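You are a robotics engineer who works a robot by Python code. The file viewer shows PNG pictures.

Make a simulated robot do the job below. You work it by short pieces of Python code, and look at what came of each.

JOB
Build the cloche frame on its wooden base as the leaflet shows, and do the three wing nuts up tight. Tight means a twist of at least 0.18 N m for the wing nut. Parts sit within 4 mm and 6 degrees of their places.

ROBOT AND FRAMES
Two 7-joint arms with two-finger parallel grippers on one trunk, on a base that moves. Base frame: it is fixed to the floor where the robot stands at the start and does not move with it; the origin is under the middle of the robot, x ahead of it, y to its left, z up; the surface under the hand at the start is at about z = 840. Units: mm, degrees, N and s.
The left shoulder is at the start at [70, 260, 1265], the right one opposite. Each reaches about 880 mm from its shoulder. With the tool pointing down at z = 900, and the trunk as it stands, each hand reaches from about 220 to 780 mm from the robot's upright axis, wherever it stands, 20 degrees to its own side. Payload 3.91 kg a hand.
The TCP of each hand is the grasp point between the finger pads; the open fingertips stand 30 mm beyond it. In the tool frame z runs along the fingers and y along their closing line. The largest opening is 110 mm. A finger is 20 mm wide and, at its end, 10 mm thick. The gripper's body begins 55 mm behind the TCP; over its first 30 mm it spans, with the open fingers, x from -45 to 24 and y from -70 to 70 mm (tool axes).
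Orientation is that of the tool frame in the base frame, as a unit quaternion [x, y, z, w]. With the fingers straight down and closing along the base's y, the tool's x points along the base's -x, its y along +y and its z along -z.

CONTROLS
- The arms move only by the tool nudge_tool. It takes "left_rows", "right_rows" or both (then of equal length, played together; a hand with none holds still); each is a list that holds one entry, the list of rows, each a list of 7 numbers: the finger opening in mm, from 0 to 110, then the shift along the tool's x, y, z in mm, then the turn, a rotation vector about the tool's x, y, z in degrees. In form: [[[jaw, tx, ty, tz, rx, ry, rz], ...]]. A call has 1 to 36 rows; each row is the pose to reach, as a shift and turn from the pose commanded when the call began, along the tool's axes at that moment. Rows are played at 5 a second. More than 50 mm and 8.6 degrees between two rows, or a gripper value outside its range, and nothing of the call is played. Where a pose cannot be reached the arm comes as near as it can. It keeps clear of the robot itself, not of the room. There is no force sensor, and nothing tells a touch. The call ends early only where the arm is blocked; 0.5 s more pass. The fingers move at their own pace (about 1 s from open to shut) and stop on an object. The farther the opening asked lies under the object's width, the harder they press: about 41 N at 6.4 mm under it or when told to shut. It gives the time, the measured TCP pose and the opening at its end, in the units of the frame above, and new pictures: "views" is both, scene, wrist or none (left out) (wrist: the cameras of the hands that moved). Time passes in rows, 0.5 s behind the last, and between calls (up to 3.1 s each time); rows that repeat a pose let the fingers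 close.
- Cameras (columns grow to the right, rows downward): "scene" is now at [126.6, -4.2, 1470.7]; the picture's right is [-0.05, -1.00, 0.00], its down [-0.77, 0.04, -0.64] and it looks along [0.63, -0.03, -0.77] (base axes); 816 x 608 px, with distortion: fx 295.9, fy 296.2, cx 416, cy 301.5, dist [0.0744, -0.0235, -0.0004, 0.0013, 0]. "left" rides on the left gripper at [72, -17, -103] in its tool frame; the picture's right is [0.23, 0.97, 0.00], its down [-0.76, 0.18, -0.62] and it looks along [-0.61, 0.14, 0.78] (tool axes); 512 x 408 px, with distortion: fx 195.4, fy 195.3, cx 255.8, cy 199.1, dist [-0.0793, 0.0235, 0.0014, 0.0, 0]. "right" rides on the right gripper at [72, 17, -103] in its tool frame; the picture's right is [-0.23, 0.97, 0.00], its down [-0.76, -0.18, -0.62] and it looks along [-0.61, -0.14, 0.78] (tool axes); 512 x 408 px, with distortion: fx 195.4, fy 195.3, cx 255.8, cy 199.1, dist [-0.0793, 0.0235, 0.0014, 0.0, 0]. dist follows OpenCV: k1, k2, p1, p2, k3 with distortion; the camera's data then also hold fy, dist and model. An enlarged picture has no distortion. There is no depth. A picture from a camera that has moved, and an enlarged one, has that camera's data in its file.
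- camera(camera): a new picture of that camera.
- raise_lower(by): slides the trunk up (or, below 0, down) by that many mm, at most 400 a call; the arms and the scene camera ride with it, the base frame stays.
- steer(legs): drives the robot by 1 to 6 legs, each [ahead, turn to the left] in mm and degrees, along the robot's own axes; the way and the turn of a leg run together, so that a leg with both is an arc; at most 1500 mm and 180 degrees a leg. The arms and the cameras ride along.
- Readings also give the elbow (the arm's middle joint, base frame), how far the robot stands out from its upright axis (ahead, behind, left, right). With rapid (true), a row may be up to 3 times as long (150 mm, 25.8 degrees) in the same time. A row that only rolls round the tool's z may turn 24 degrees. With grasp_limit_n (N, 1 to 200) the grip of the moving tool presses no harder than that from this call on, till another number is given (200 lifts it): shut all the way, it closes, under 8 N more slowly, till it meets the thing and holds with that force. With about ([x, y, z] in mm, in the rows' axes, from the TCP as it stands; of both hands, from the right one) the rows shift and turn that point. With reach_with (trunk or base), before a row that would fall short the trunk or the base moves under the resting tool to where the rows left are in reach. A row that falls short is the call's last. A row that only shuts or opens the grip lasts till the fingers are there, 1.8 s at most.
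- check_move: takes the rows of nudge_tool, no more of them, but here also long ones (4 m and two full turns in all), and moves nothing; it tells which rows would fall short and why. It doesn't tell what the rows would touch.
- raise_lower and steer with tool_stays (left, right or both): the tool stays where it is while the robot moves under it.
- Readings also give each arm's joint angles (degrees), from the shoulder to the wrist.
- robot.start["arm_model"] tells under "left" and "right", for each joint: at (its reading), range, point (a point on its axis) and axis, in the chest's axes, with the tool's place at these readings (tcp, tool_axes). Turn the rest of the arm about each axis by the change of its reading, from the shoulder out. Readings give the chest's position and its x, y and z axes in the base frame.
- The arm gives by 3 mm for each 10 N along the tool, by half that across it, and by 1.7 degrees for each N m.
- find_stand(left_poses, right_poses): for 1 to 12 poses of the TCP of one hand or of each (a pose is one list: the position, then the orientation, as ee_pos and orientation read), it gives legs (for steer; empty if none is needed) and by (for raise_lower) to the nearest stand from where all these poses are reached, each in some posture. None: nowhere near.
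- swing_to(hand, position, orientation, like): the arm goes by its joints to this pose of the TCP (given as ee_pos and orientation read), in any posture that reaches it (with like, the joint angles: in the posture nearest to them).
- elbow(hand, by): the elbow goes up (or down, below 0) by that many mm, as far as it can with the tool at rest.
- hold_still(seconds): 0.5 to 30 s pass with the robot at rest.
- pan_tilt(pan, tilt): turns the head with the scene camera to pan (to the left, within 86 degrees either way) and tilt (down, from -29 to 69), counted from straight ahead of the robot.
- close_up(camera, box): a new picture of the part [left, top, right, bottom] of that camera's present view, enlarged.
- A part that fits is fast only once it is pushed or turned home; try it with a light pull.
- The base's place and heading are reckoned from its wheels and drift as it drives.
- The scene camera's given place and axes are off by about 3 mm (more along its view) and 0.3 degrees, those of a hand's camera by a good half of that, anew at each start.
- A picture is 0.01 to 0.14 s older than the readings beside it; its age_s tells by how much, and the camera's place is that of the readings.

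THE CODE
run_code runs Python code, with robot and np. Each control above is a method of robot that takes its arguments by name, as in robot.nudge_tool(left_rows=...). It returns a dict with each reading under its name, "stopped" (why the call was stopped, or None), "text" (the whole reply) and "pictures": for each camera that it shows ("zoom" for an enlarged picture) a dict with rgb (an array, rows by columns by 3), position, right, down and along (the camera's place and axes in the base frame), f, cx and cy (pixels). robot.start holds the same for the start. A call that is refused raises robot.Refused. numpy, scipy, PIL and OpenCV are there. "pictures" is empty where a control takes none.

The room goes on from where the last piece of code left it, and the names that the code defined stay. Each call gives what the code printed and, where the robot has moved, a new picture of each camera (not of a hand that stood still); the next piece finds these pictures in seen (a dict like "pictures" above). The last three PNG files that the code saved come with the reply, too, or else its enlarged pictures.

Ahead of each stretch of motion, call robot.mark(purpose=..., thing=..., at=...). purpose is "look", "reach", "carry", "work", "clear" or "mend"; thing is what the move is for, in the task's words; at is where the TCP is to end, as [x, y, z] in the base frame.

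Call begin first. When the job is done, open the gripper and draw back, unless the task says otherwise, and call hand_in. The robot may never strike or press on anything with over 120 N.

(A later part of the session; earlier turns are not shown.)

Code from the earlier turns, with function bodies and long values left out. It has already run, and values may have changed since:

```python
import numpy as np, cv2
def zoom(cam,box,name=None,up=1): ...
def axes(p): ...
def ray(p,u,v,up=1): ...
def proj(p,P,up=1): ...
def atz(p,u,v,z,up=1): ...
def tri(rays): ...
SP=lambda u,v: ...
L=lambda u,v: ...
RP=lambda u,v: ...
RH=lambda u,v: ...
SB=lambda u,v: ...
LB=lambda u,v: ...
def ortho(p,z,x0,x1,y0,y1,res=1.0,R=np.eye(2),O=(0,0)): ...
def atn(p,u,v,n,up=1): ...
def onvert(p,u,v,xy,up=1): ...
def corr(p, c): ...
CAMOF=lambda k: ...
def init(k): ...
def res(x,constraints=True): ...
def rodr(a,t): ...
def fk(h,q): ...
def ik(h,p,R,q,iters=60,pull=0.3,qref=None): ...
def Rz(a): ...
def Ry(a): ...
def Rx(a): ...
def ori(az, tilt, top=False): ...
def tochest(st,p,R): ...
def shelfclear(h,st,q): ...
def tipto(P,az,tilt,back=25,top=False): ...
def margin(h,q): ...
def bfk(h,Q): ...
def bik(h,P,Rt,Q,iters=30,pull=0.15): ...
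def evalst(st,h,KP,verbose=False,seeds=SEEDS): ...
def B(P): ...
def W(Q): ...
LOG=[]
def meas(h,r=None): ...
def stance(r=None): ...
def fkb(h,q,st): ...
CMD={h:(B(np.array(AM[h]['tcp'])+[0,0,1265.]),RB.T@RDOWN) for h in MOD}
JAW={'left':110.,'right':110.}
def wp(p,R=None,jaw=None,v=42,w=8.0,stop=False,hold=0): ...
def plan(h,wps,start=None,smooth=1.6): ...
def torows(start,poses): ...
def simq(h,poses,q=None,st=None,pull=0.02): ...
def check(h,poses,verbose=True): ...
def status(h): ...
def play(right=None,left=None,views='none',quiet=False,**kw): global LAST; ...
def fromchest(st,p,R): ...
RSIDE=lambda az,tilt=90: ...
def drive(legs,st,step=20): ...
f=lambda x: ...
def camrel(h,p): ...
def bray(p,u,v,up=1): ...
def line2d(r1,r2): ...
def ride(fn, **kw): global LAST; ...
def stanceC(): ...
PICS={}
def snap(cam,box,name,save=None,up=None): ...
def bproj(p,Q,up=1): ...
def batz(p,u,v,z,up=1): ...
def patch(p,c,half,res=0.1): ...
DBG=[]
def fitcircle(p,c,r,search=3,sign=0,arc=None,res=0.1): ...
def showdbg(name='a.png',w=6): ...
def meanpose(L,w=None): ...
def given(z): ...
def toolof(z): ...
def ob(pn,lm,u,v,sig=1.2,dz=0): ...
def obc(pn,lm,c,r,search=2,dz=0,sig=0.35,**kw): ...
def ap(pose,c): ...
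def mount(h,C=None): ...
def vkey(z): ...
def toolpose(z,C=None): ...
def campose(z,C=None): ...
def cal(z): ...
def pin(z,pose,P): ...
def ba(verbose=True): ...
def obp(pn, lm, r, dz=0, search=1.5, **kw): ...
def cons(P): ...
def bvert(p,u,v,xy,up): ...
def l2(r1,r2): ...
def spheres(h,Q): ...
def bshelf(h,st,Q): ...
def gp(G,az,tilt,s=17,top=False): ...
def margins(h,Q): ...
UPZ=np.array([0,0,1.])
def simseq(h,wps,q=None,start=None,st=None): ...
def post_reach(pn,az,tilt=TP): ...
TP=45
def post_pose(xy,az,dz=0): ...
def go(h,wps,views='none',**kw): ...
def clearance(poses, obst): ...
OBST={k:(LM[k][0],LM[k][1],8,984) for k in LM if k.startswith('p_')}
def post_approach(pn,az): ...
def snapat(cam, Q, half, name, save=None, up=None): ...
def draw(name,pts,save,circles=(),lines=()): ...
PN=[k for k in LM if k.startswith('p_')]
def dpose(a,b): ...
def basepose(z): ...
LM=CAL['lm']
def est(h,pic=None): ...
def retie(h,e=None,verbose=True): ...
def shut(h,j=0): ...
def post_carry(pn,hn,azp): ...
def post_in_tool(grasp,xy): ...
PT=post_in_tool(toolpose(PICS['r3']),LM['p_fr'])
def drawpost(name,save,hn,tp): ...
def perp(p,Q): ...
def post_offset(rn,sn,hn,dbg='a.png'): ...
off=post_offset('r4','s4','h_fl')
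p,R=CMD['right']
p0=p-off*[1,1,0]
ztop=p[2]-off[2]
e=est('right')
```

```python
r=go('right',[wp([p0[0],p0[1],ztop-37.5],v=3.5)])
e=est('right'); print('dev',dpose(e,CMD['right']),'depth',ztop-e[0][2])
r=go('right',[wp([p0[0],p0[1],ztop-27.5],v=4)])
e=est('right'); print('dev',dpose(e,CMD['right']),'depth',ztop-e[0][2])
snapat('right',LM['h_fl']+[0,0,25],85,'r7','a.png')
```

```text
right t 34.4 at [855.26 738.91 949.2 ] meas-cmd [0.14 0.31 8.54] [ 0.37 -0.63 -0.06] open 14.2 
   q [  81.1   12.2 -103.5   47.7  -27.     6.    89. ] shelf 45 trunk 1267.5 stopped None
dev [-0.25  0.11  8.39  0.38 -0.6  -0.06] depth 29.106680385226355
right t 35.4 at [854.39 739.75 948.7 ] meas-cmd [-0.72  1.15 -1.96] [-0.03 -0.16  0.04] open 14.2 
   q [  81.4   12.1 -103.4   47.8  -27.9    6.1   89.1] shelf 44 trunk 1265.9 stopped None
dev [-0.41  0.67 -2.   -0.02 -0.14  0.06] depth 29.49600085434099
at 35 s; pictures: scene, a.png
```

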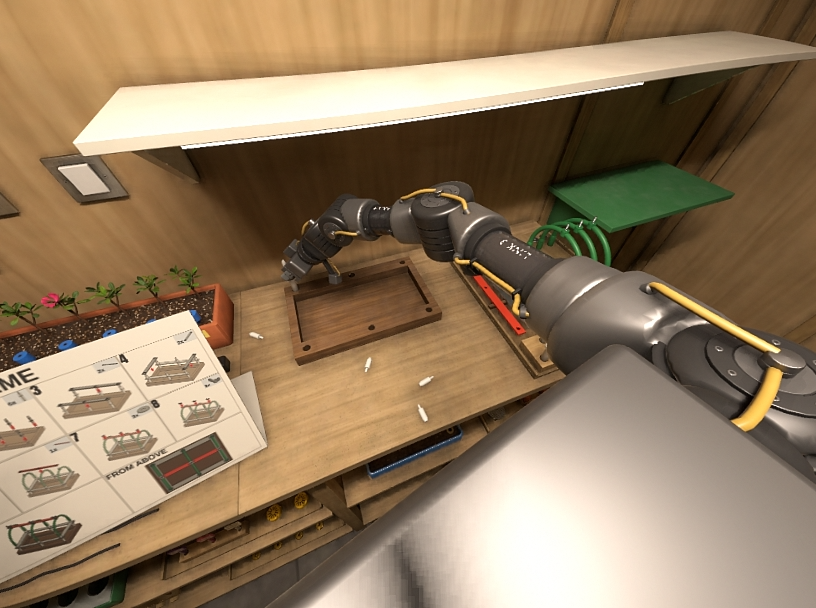

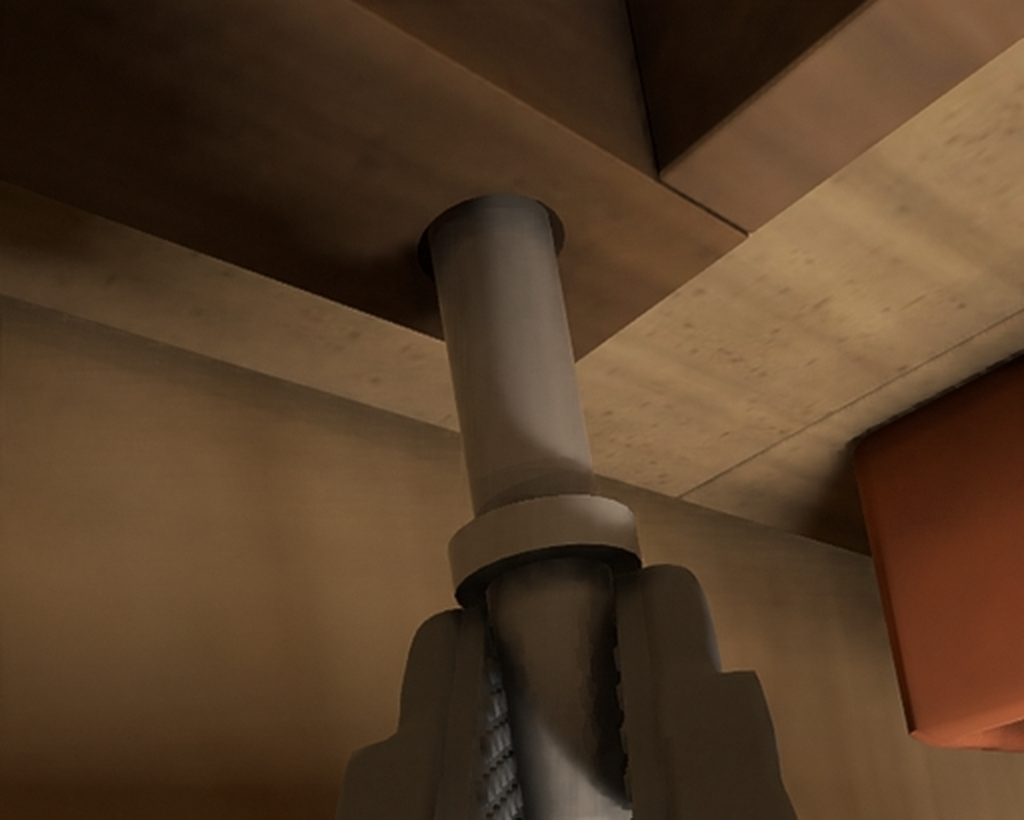

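```python
SEAT=29.3
def post_release():
    p,R=CMD['right']; p=np.array([p[0],p[1],ztop-SEAT]); return p,R
def fetch_post(pn,az,prev):
    p1,R1=post_release(); OBST[prev]=(LM[prev][0],LM[prev][1],8,980)
    w,p,R=post_approach(pn,az); back=-R1[:,2]*[1,1,0]/np.sin(np.radians(TP))
    robot.mark(purpose='clear',thing='post',at=[float(x) for x in W(p1+back*50+UPZ*25)])
    first=[(p1,R1,JAW['right']),(p1,R1,36)]; JAW['right']=36
    mid=np.array([p[0]+130,p[1]+70,1035]); lead=[wp(p1+back*48+UPZ*22,R1,v=28)]
    if p1[0]>750: lead.append(wp([700,min(p1[1]-110,480),1005],R))
    P=plan('right',lead+[wp(mid,R)]+w+[wp(p+UPZ*.5,R,32,v=14)],start=(p1,R1)); Q,E,S=simq('right',P)
    c1=clearance(P[3:],{k:v for k,v in OBST.items() if k!=pn}); c2=clearance(P,{pn:OBST[pn]}); print('rows',len(P),'err',E.max().round(1),'shelf',S.min().round(),c1,c2)
    assert E.max()<2 and S.min()>8 and c1[0]>6 and c2[0]>4
    robot.mark(purpose='reach',thing='post',at=[float(x) for x in W(p)])
    play(right=first+P)
    z=snapat('right',LM[pn]-[0,0,55],85,'g_'+pn); retie('right',est('right',z))
    draw('g_'+pn,[],'a.png',[([*LM[k][:2],923.6],12) for k in PN if k in OBST])
    global PT; PT=post_in_tool(toolpose(z),LM[pn]); print('post in tool',PT[0]); PT[0][1]=0
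def carry_post(pn,hn,azp):
    w,p2,R2=post_carry(pn,hn,azp); JAW['right']=0; OBST.pop(pn)
    if LM[hn][0]<750: w[3]=wp([p2[0]-35,p2[1]-45,p2[2]+12],R2)
    P=plan('right',w); Q,E,S=simq('right',P); c=clearance(P,OBST)
    cp=min((np.hypot(*((p+R@PT[0])[:2]-v[:2])),k) for p,R,j in P for k,v in OBST.items()); print('rows',len(P),'err',E.max().round(1),'shelf',S.min().round(),c,'post axis to',cp)
    assert E.max()<2 and S.min()>8 and c[0]>6 and cp[0]>30
    robot.mark(purpose='carry',thing='post',at=[float(x) for x in W(p2-UPZ*44)])
    play(right=shut('right')+P)
    z=snapat('right',LM[hn]+[0,0,35],75,'rh_'+hn); snapat('scene',LM[hn]+[0,0,50],45,'sh_'+hn); retie('right',est('right',z))
    drawpost('sh_'+hn,'b.png',hn,toolpose(z))
    global off; off=post_offset('rh_'+hn,'sh_'+hn,hn,'c.png')
def insert_post(hn):
    global ztop
    p,R=CMD['right']; p0=p-off*[1,1,0]; ztop=p[2]-off[2]; x=lambda d:[p0[0],p0[1],ztop-d]
    robot.mark(purpose='work',thing='post',at=[float(v) for v in W(x(SEAT))])
    go('right',[wp(x(-5),v=6),wp(x(5),v=5),wp(x(24),v=8),wp(x(36),v=4,hold=1),wp(x(27),v=6)])
    e=est('right'); print('dev',dpose(e,CMD['right']),'depth',ztop-e[0][2]); return ztop-e[0][2]
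fetch_post('p_nr',55,'h_fl')
```

```text
rows 28 err 0.0 shelf 48.0 (np.float64(29.3), 24, 'p_fm') (np.float64(7.8), 27, 'p_nr')
right t 42.2 at [398.47 108.26 951.4 ] meas-cmd [ 1.03 -0.69 -2.19] [ 0.14 -0.    0.16] open 32.4 
   q [  94.3  118.2 -115.1   95.3  -49.8   37.4   27.6] shelf 347 trunk 1269.2 stopped None
retie [ 0.06  0.05 -0.3   0.03 -0.01  0.01] residual now [ 0.18  0.19 -1.09  0.07  0.    0.1 ]
post in tool [10.69  0.05 29.61]
at 42 s; pictures: scene, right, a.png
```

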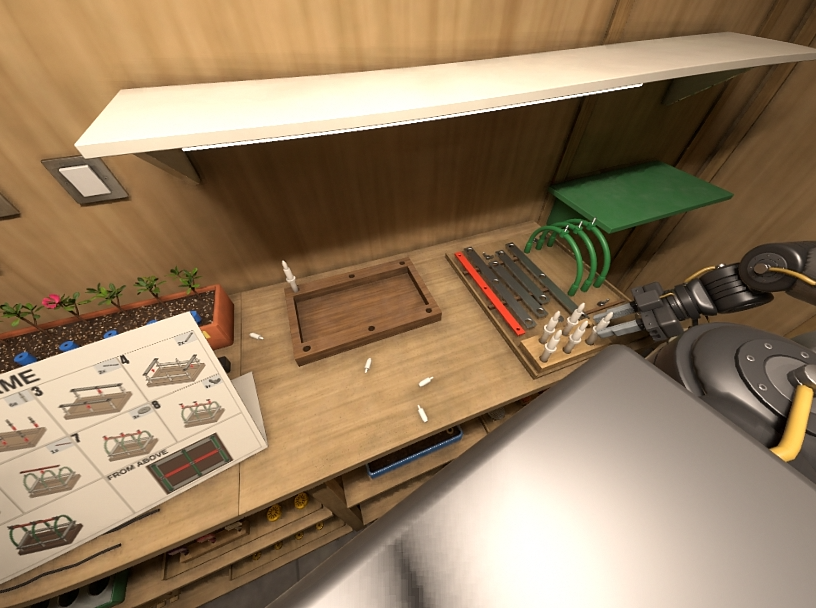

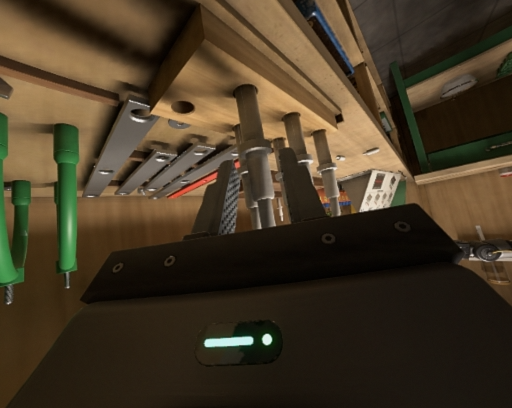

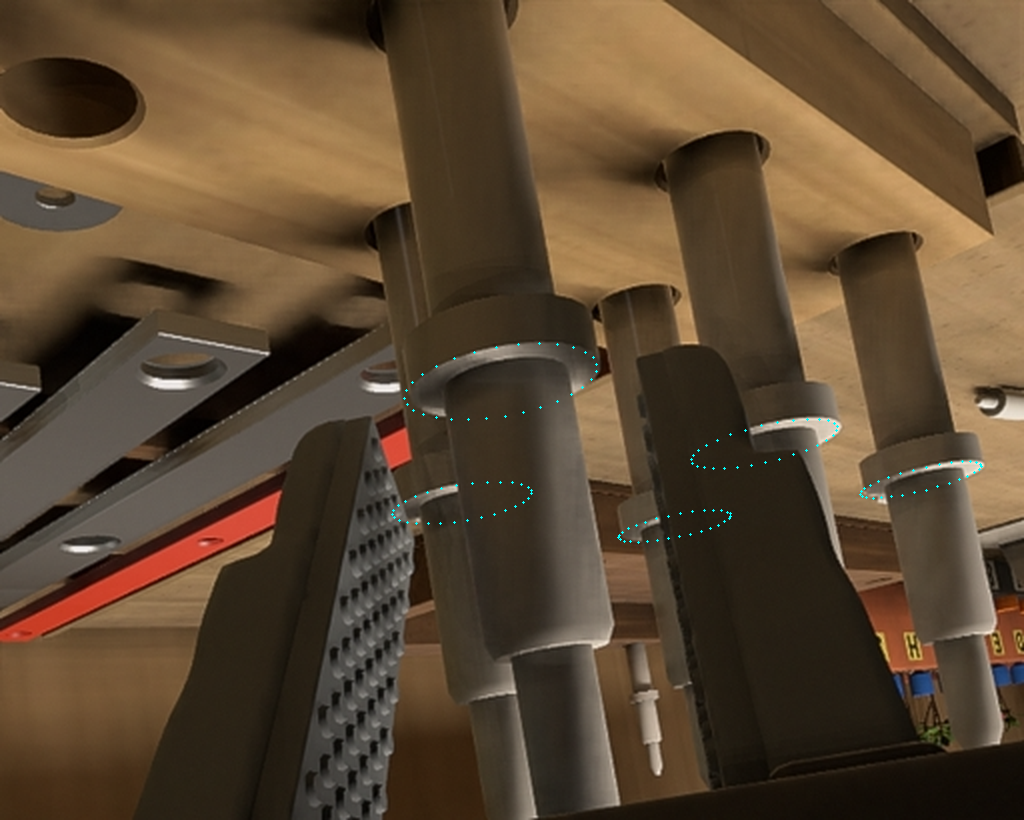

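```python
snap('scene',[275,245,450,375],'s5_base')
carry_post('p_nr','h_fm',50)
```

```text
rows 22 err 0.0 shelf 45.0 (np.float64(15.7), 3, 'p_fm') post axis to (np.float64(36.96927855685139), 'p_fm')
right t 47.6 at [851.33 578.73 992.9 ] meas-cmd [-0.32  0.55 -0.19] [ 0.03 -0.02  0.11] open 14.5 
   q [  87.4   34.3 -105.4   67.5  -28.5    7.4   88.7] shelf 46 trunk 1266.7 stopped None
retie [-0.06  0.34 -0.13 -0.01  0.02  0.04] residual now [-0.11  1.5  -0.52 -0.02 -0.01  0.12]
post bottom - hole [-0.69  1.59 14.57] axis [0. 0. 1.]
   rh_h_fm hole [0.55 1.89 0.  ] 9.6 post [0.45 0.36 0.  ] 7.9
   sh_h_fm hole [-0.96 -0.14  0.  ] 9.6 post [-1.98 -2.09  0.  ] 7.4
correction [-0.21 -1.59 -0.08] post bottom - hole [-0.91 -0.   14.48]
at 48 s; pictures: scene, right, b.png, c.png
```

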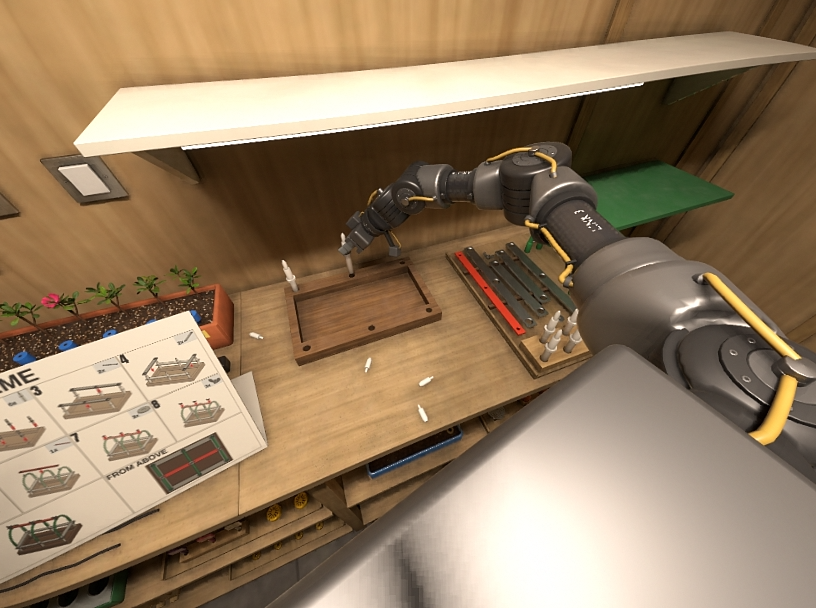

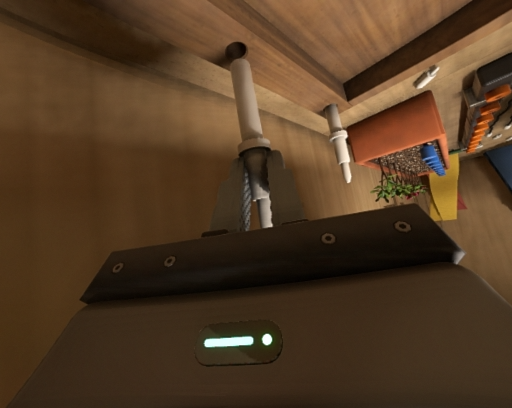

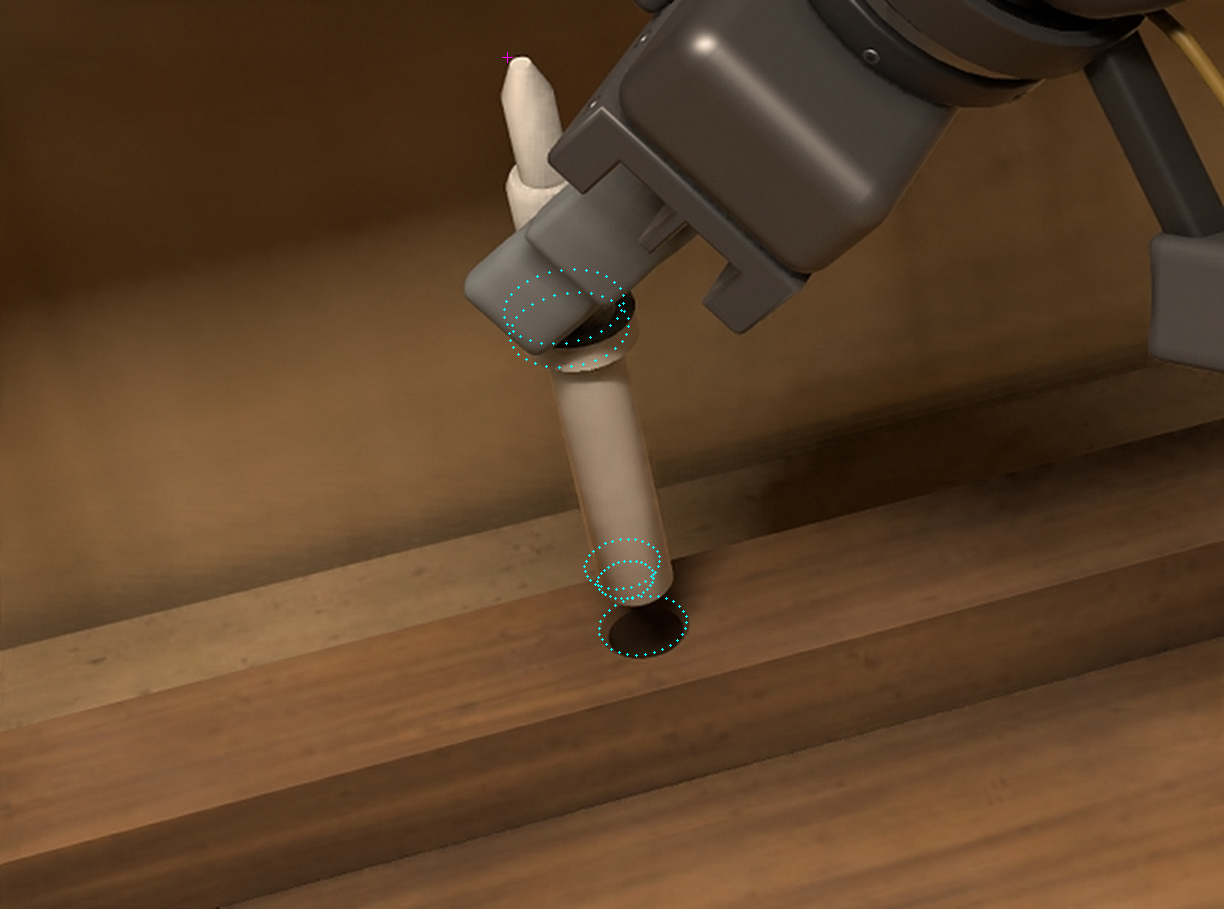

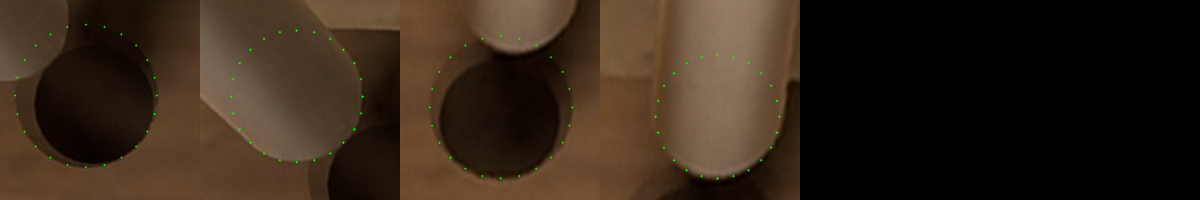

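```python
d=insert_post('h_fm')
if 28.2<d<31: fetch_post('p_fm',55,'h_fm')
```

```text
right t 51.1 at [852.39 579.04 952.7 ] meas-cmd [0.07 0.32 1.33] [0.12 0.03 0.11] open 14.5 
   q [  83.1   32.6 -106.5   63.4  -24.2    8.2   87. ] shelf 46 trunk 1269.3 stopped None
dev [-0.5   1.24  0.88  0.1  -0.01  0.1 ] depth 26.119303107213568
at 51 s; pictures: scene, right
```

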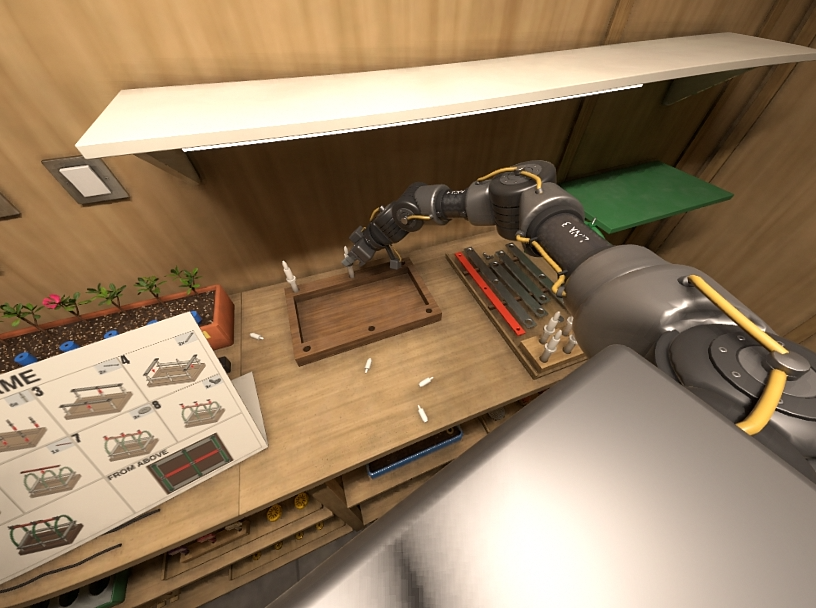

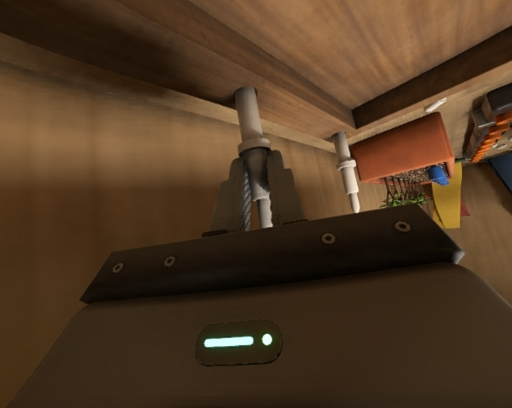

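```python
z=snapat('right',LM['h_fm']+[0,0,25],85,'r8'); tp=toolpose(z); drawpost('r8','a.png','h_fm',tp); drawpost('r7','b.png','h_fl',toolpose(PICS['r7']))
for n,hn in(('r5','h_fl'),('r6','h_fl'),('r7','h_fl'),('r8','h_fm')):
    p=cal(n); d=LM[hn]-campose(p)[0]; az=np.degrees(np.arctan2(d[1],d[0])); tp=toolpose(PICS[n]); c=tp[0]+tp[1]@PT[0]
    xh=fitcircle(p,LM[hn],9.5,2,sign=1,arc=(az+80,az+280))[0]; xc=fitcircle(p,c-[0,0,6],12,3,arc=(az+100,az+260))[0]
    print(n,'hole',xh-LM[hn],'collar',xc-c,'collar-hole',xc-xh)
showdbg('c.png',8)
```

```text
post bottom - hole [  0.29   1.18 -25.88] axis [0. 0. 1.]
post bottom - hole [  0.16   0.77 -28.68] axis [-0.  0.  1.]
r5 hole [-1.33  0.31  0.  ] collar [-1.03 -0.91 -6.  ] collar-hole [-0.12  0.22 45.93]
r6 hole [-0.31 -0.04  0.  ] collar [-1.16 -1.03 -6.  ] collar-hole [-0.77 -0.35 40.16]
r7 hole [-0.78  0.03  0.  ] collar [-1.14 -1.05 -6.  ] collar-hole [-0.41 -0.12 39.92]
r8 hole [0.45 1.83 0.  ] collar [-0.99 -0.94 -6.  ] collar-hole [-1.1  -1.58 42.72]
at 51 s; pictures: a.png, b.png, c.png
```

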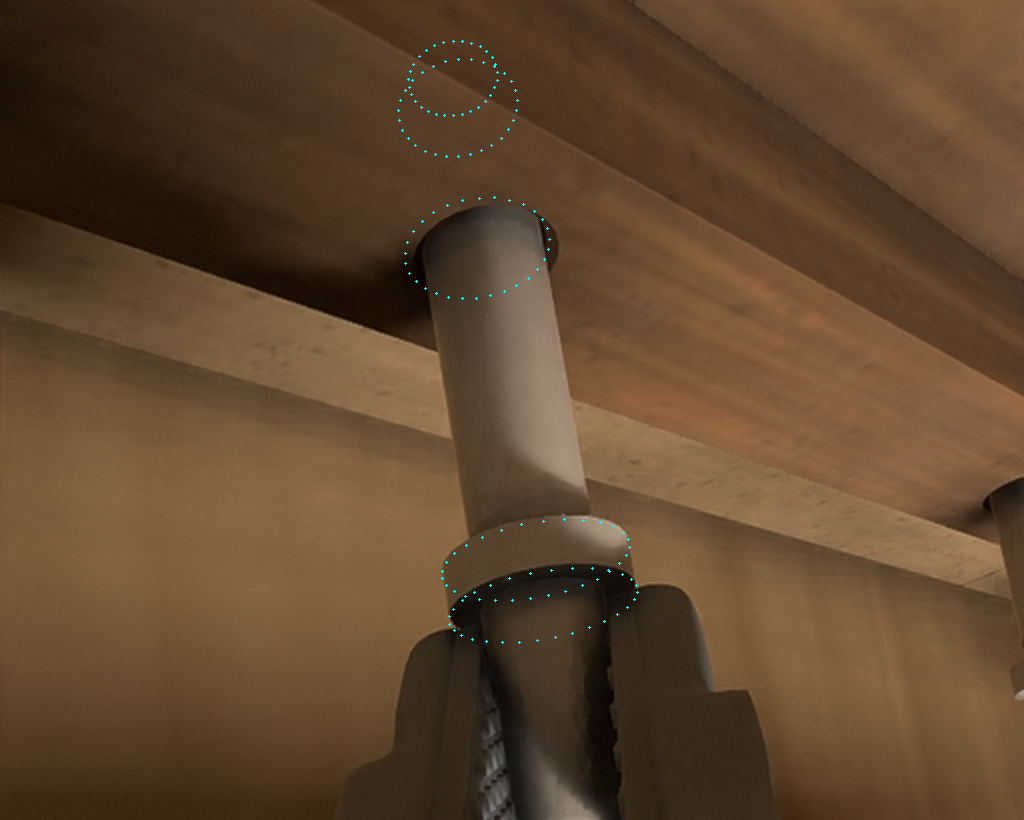

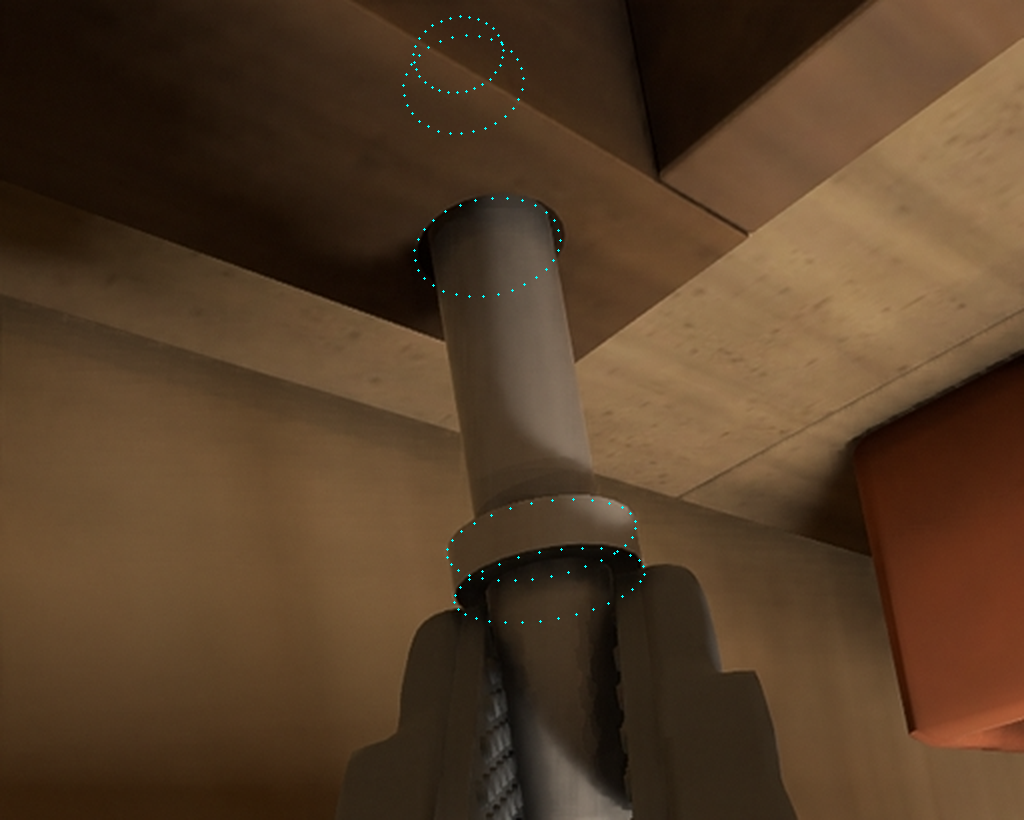

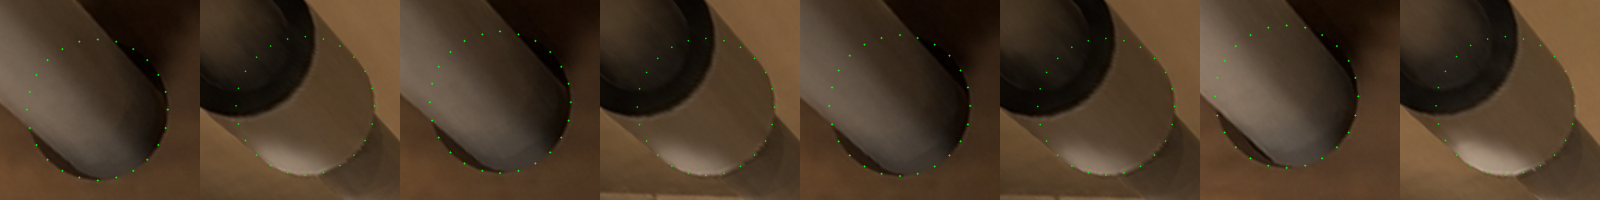

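```python
p0=CMD['right'][0].copy(); x=lambda d:[p0[0],p0[1],ztop-d]
go('right',[wp(x(38),v=4)]); e=est('right'); print('dev',dpose(e,CMD['right']),'depth',ztop-e[0][2])
z=snapat('right',LM['h_fm']+[0,0,25],85,'r9'); drawpost('r9','a.png','h_fm',toolpose(z))
```

```text
right t 52.2 at [851.16 578.34 949.6 ] meas-cmd [-1.16 -0.38  9.23] [ 0.48 -0.47  0.1 ] open 14.5 
   q [  82.3   32.6 -106.2   62.8  -23.4    8.4   86.4] shelf 47 trunk 1270.2 stopped None
dev [-1.54 -0.42  8.49  0.46 -0.42  0.1 ] depth 29.508969312736895
post bottom - hole [ -0.02   0.78 -28.67] axis [-0.01 -0.01  1.  ]
at 52 s; pictures: scene, a.png
```

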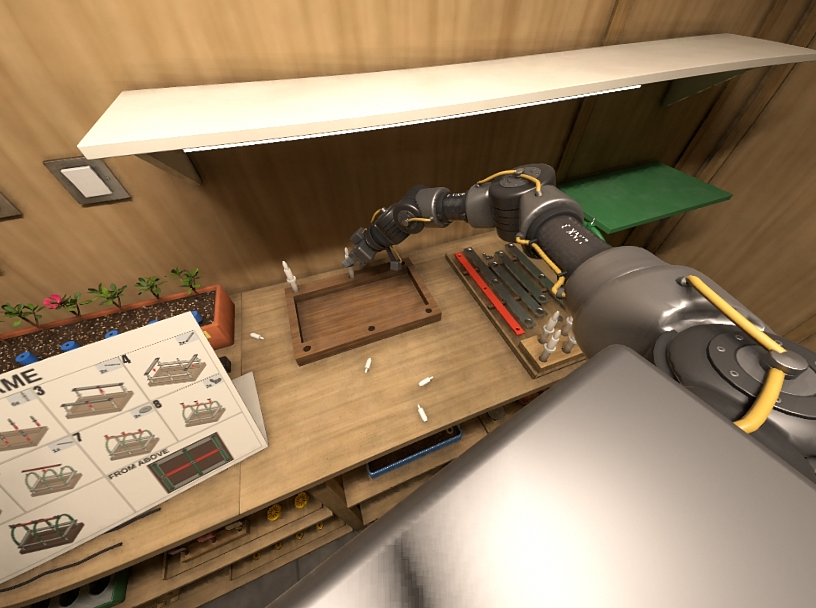

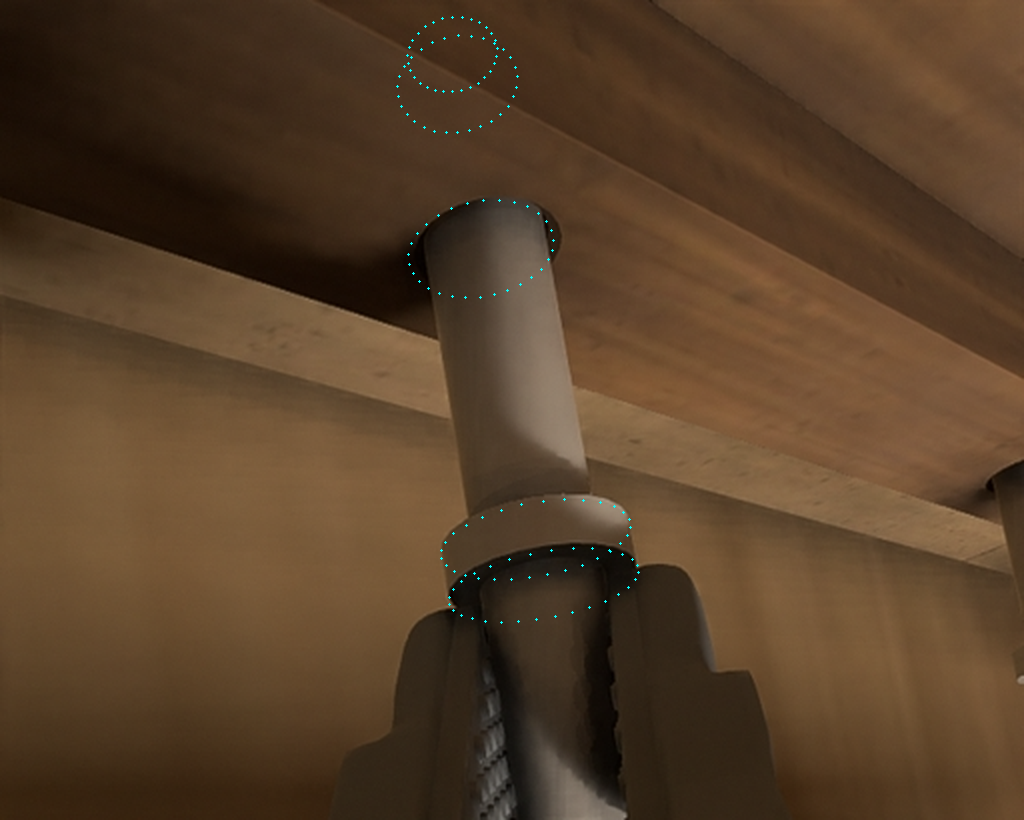

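```python
go('right',[wp(x(27.5),v=4)]); e=est('right'); print('dev',dpose(e,CMD['right']),'depth',ztop-e[0][2])
z=snapat('right',LM['h_fm']+[0,0,25],85,'r10'); drawpost('r10','a.png','h_fm',toolpose(z))
```

```text
right t 53.2 at [851.89 578.95 950.  ] meas-cmd [-0.43  0.23 -0.87] [0.29 0.15 0.19] open 14.5 
   q [  82.6   32.7 -106.    63.2  -24.2    8.4   86.6] shelf 45 trunk 1269.7 stopped None
dev [-0.56 -0.13 -1.01  0.3   0.12  0.19] depth 28.50940301212586
post bottom - hole [ -0.16   0.56 -27.97] axis [ 0. -0.  1.]
at 53 s; pictures: scene, a.png
```

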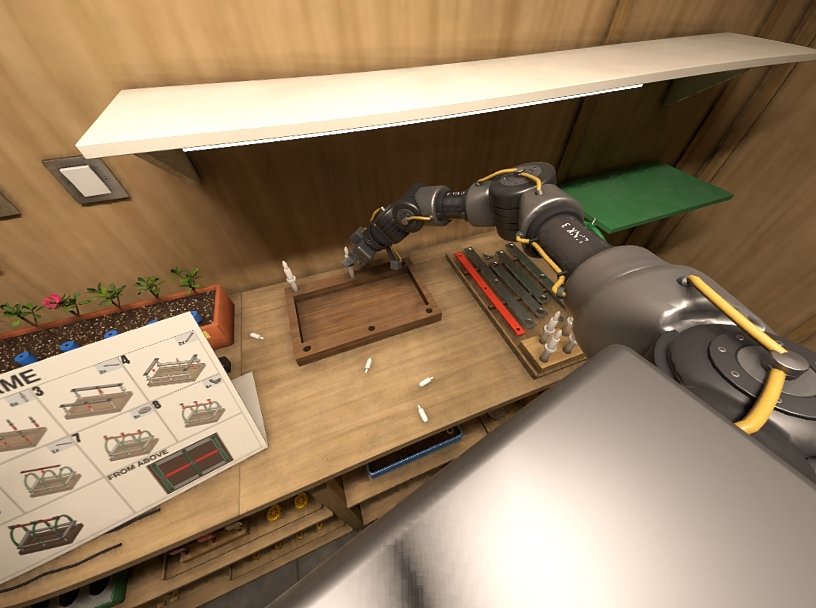

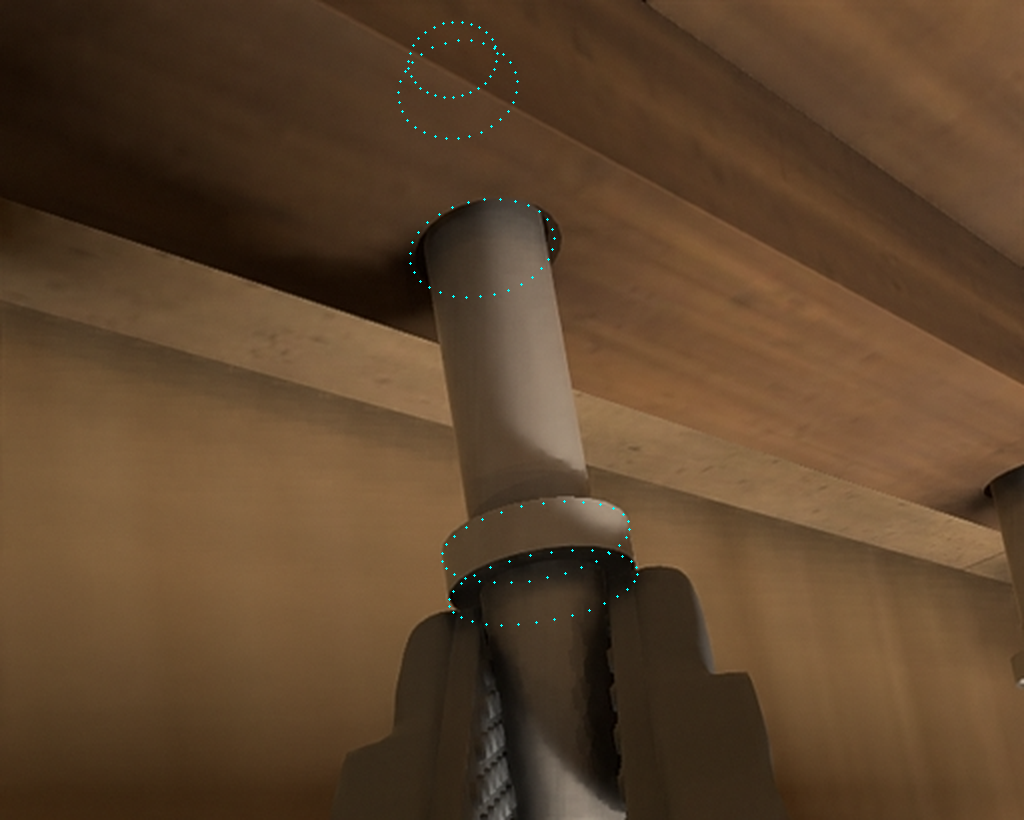

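```python
go('right',[wp(x(26),v=4)]); e=est('right'); print('dev',dpose(e,CMD['right']),'depth',ztop-e[0][2])
z=snapat('right',LM['h_fm']+[0,0,25],85,'r11'); drawpost('r11','a.png','h_fm',toolpose(z))
```

```text
right t 53.7 at [852.   579.75 952.3 ] meas-cmd [-0.31  1.03 -0.07] [ 0.01  0.08 -0.03] open 14.5 
   q [  82.9   32.7 -106.    63.4  -24.5    8.1   86.7] shelf 45 trunk 1269.9 stopped None
dev [-0.27  0.15 -0.03  0.05  0.02  0.02] depth 26.030300269183044
post bottom - hole [  0.28   0.42 -25.26] axis [0. 0. 1.]
at 54 s; pictures: scene, a.png
```

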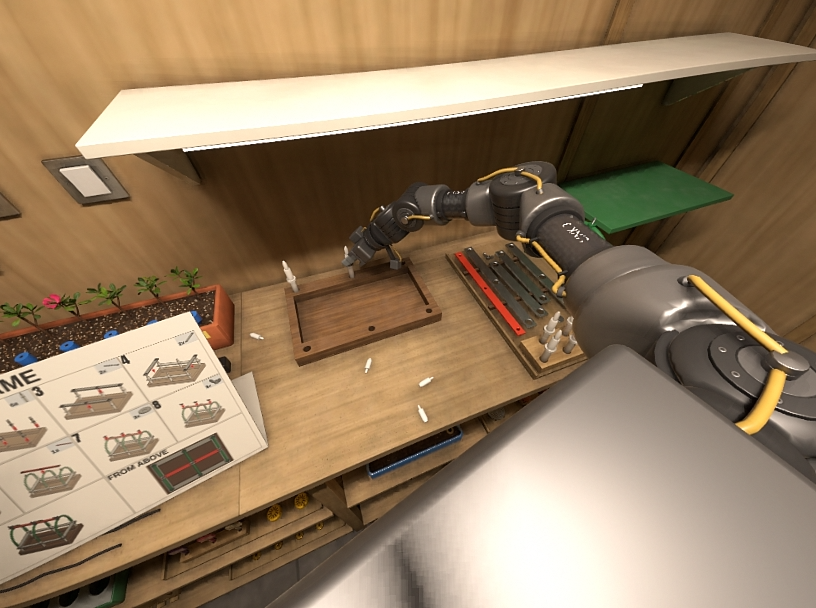

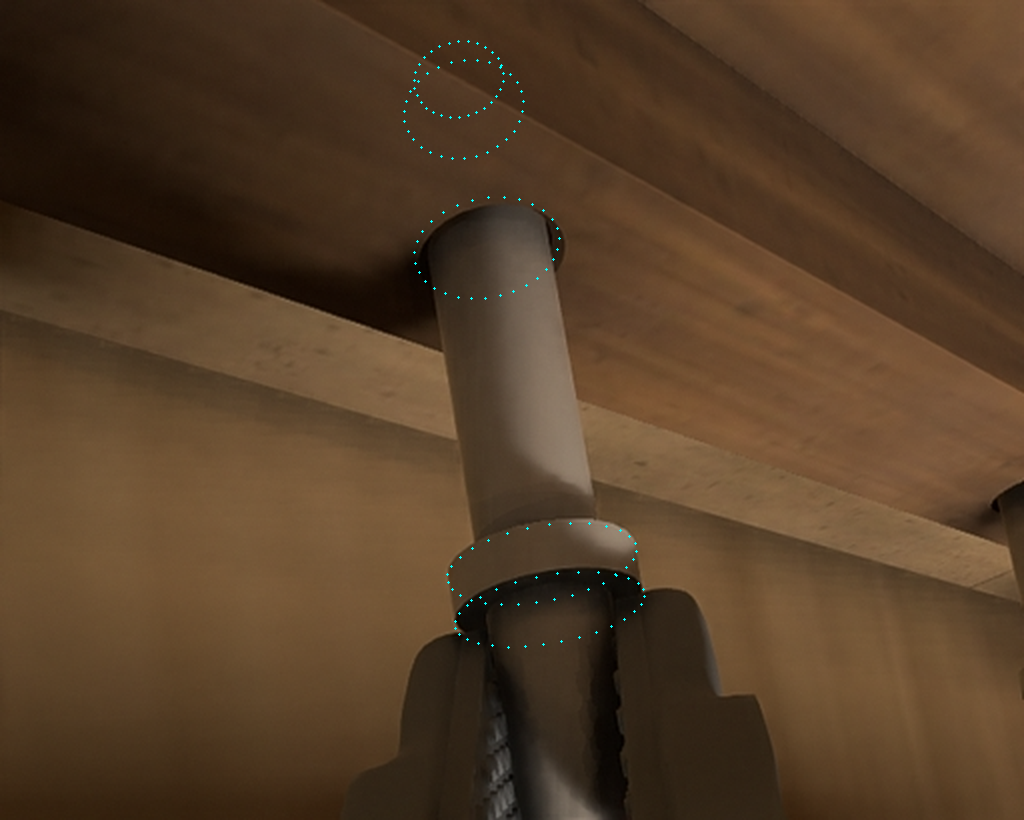

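```python
robot.mark(purpose='mend',thing='post',at=[float(v) for v in W(x(SEAT))])
go('right',[wp(x(-3),v=10,stop=True),wp(x(5),v=5),wp(x(24),v=8),wp(x(38),v=4)]); e=est('right'); print('pressed: dev',dpose(e,CMD['right']),'depth',ztop-e[0][2])
za=snapat('right',LM['h_fm']+[0,0,25],85,'r12')
go('right',[wp(x(27.5),v=4)]); e=est('right'); print('pull: dev',dpose(e,CMD['right']),'depth',ztop-e[0][2])
zb=snapat('right',LM['h_fm']+[0,0,25],85,'r13')
LAST=robot.hold_still(seconds=1.5); e=est('right'); print('settled: dev',dpose(e,CMD['right']),'depth',ztop-e[0][2])
zc=snapat('right',LM['h_fm']+[0,0,25],85,'r14')
def seat_gap(n,hn):
    # height of the collar over the hole, from the hand camera alone
    p=cal(n); o=campose(p)[0]; d=LM[hn]-o; az=np.degrees(np.arctan2(d[1],d[0])); tp=toolpose(PICS[n]); c=tp[0]+tp[1]@PT[0]; a=np.array([np.cos(np.radians(az)),np.sin(np.radians(az)),0])
    xh=fitcircle(p,LM[hn],9.5,2.4,sign=1,arc=(az+90,az+270)); xc=fitcircle(p,c-[0,0,6],12,3,arc=(az+100,az+260)); DBG.clear()
    eh=xh[0]-a*xh[1]; ec=xc[0]-a*xc[1]; D=(c-o)@a
    return (o[2]+(ec[2]-o[2])*(D-12)/((ec-o)@a))-(o[2]+(eh[2]-o[2])*(D-9.5)/((eh-o)@a))
for n,hn in(('r5','h_fl'),('r6','h_fl'),('r7','h_fl'),('r8','h_fm'),('r9','h_fm'),('r10','h_fm'),('r11','h_fm'),('r12','h_fm'),('r13','h_fm'),('r14','h_fm')): print(n,round(seat_gap(n,hn),2))
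```

```text
right t 56.6 at [850.79 578.73 948.4 ] meas-cmd [-1.53  0.01  8.03] [ 0.34 -0.39 -0.06] open 14.5 
   q [  82.6   32.5 -106.7   62.7  -23.3    8.6   86.9] shelf 46 trunk 1268.6 stopped None
pressed: dev [-1.49 -0.6   7.42  0.37 -0.29 -0.05] depth 30.5838602690402
right t 57.8 at [852.19 579.82 952.8 ] meas-cmd [-0.12  1.1   1.93] [0.02 0.09 0.22] open 14.5 
   q [  83.2   32.6 -106.5   63.5  -24.4    8.2   87.1] shelf 46 trunk 1269.6 stopped None
pull: dev [-0.7   1.    1.82  0.02  0.09  0.16] depth 25.676539676529387
settled: dev [-0.46  0.47  1.94  0.04  0.04  0.1 ] depth 25.564921361873985
r5 46.63
r6 40.22
r7 40.3
r8 41.91
r9 39.46
r10 40.13
r11 42.19
r12 39.67
r13 42.29
r14 42.31
at 59 s; pictures: scene, 107_zoom.png, 110_zoom.png, 113_zoom.png
```

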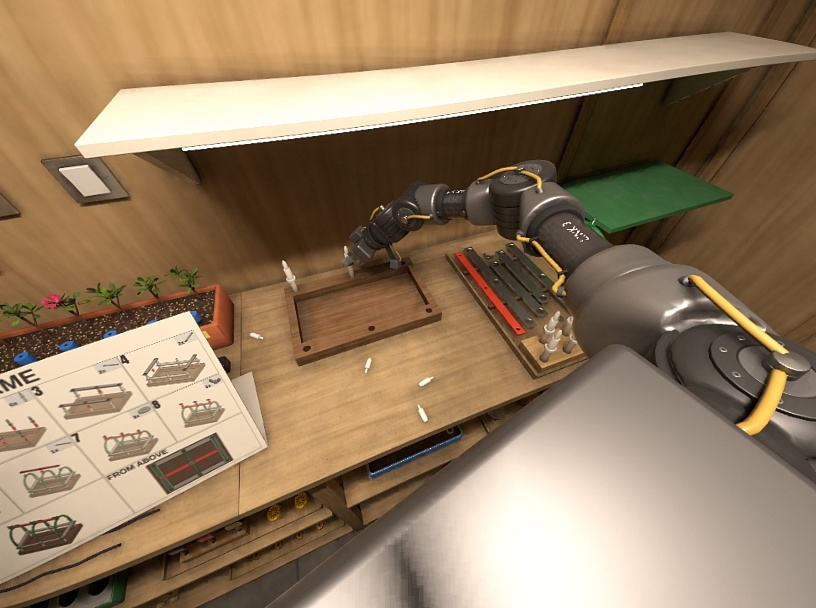

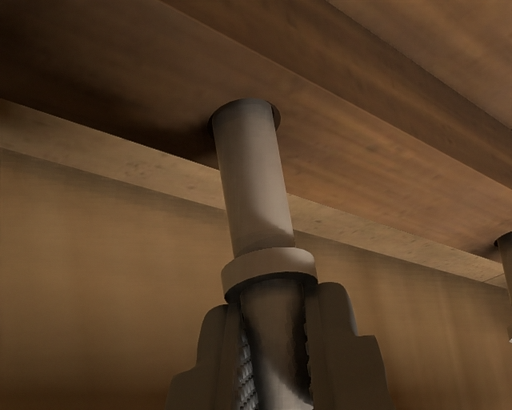

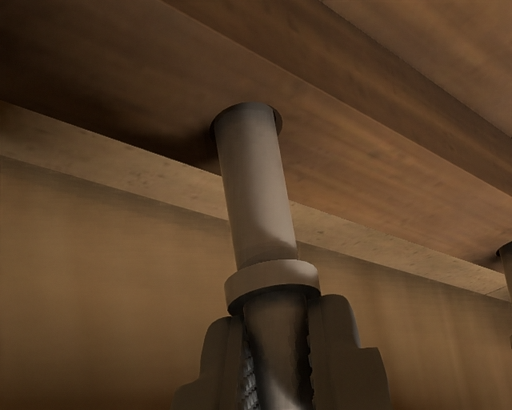

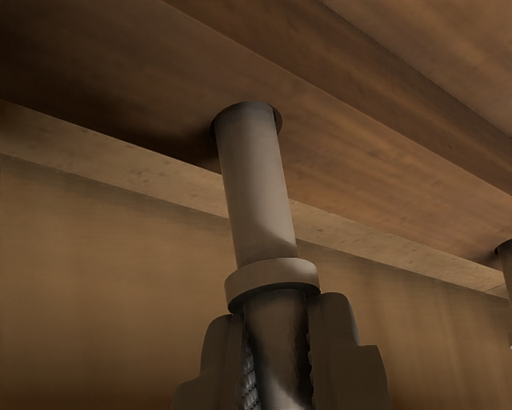

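```python
go('right',[wp(x(30),v=4)]); e=est('right'); print('dev',dpose(e,CMD['right']),'depth',ztop-e[0][2])
snapat('right',LM['h_fm']+[0,0,25],85,'r15','a.png'); print(seat_gap('r15','h_fm'))
for c,r_ in LOG[-12:]: print(r_['t'],round(c['right'][0][2],1),r_['right_ee_pos'][2],r_['chest position'][2],r_['trunk travel left (down, up)'])
```

```text
right t 59.8 at [850.55 578.53 949.7 ] meas-cmd [-1.77 -0.19  1.33] [ 0.04 -0.03  0.06] open 14.5 
   q [  82.9   32.6 -106.5   63.3  -24.1    8.1   86.9] shelf 46 trunk 1269.7 stopped None
dev [-1.38 -0.26  1.57  0.01 -0.04  0.03] depth 28.429932110918685
40.61663934737578
33.3 945.2 948.8 1267.1 [-779.0, 161.0]
34.4 940.7 949.2 1267.5 [-779.0, 161.0]
35.4 950.7 948.7 1265.9 [-779.0, 161.0]
42.2 953.6 951.4 1269.2 [-779.0, 161.0]
47.6 993.1 992.9 1266.7 [-779.0, 161.0]
51.1 951.4 952.7 1269.3 [-779.0, 161.0]
52.2 940.4 949.6 1270.2 [-779.0, 161.0]
53.2 950.9 950.0 1269.7 [-779.0, 161.0]
53.7 952.4 952.3 1269.9 [-779.0, 161.0]
56.6 940.4 948.4 1268.6 [-779.0, 161.0]
57.8 950.9 952.8 1269.6 [-779.0, 161.0]
59.8 948.4 949.7 1269.7 [-779.0, 161.0]
at 60 s; pictures: scene, a.png
```

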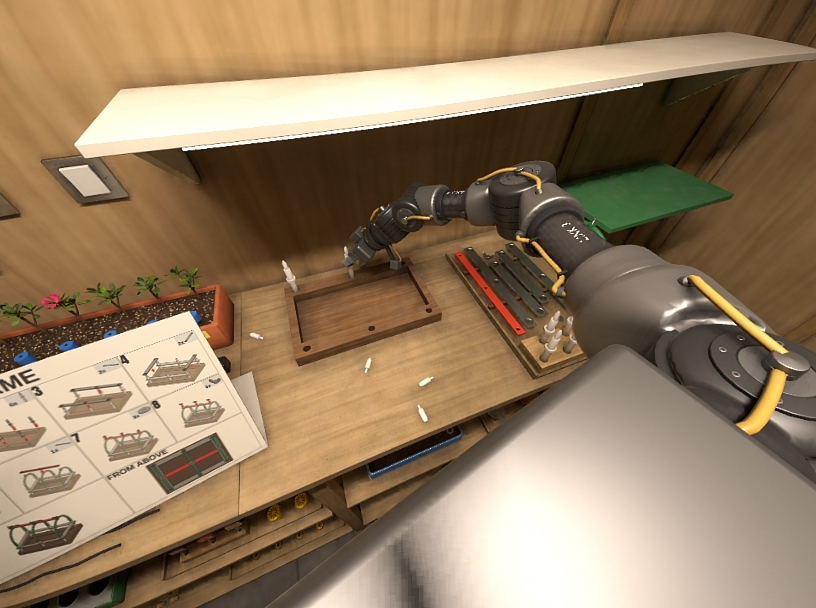

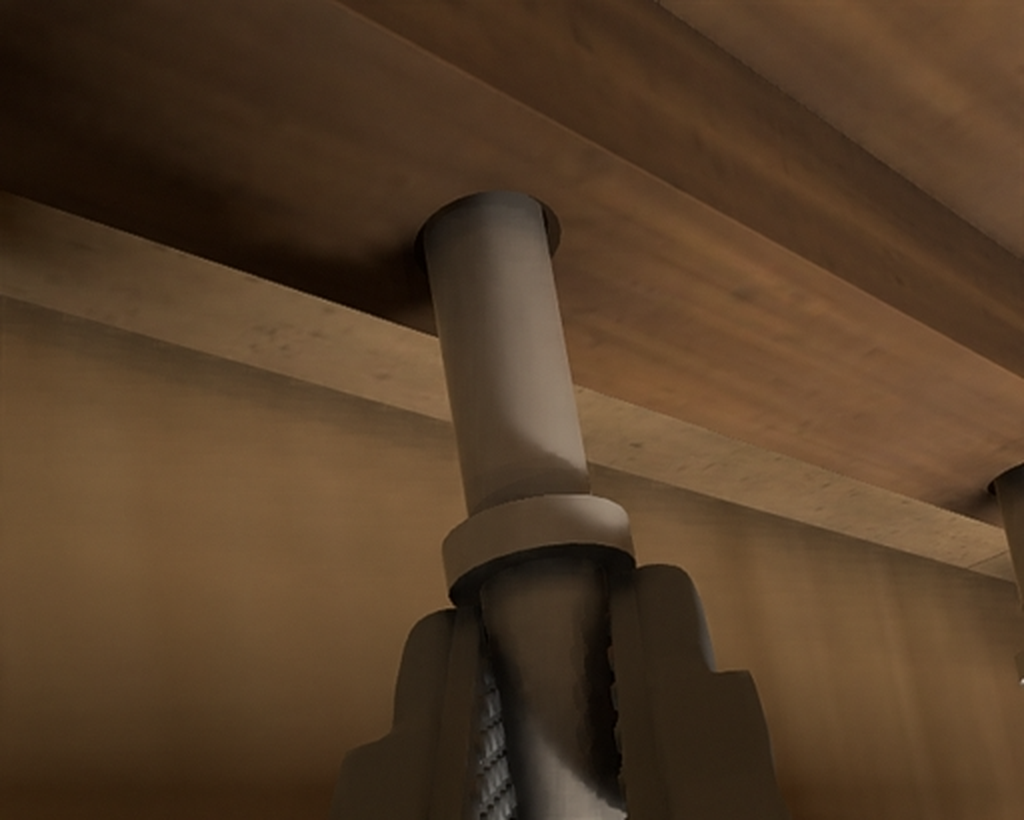

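```python
p0=p0+[-.4,0,0]
go('right',[wp(x(-5),v=10,stop=True),wp(x(5),v=5),wp(x(24),v=8),wp(x(39),v=4)]); e=est('right'); print('pressed: dev',dpose(e,CMD['right']),'depth',ztop-e[0][2])
snapat('right',LM['h_fm']+[0,0,25],85,'r16'); print(seat_gap('r16','h_fm'))
go('right',[wp(x(31),v=4,hold=2),wp(x(24),v=3)],grasp_limit_n=2); e=est('right'); print('pull: dev',dpose(e,CMD['right']),'depth',ztop-e[0][2])
snapat('right',LM['h_fm']+[0,0,25],85,'r17','a.png')
```

```text
right t 63.0 at [851.57 578.39 948.1 ] meas-cmd [-0.35 -0.33  8.73] [ 0.33 -0.27  0.1 ] open 14.5 
   q [  83.3   32.5 -107.7   63.   -23.     8.9   87.6] shelf 45 trunk 1266.5 stopped None
pressed: dev [-0.35 -0.48  8.48  0.34 -0.18  0.09] depth 30.52245555938032
39.720499958384266
right t 65.3 at [852.9  578.27 953.6 ] meas-cmd [ 0.99 -0.45 -0.77] [ 0.15  0.1  -0.37] open 15.0 
   q [  84.    33.  -107.2   64.4  -24.2    7.9   88.1] shelf 44 trunk 1266.7 stopped None
pull: dev [ 0.98 -0.37 -0.27  0.13  0.08 -0.34] depth 24.273101418933607
at 65 s; pictures: scene, right, a.png
```

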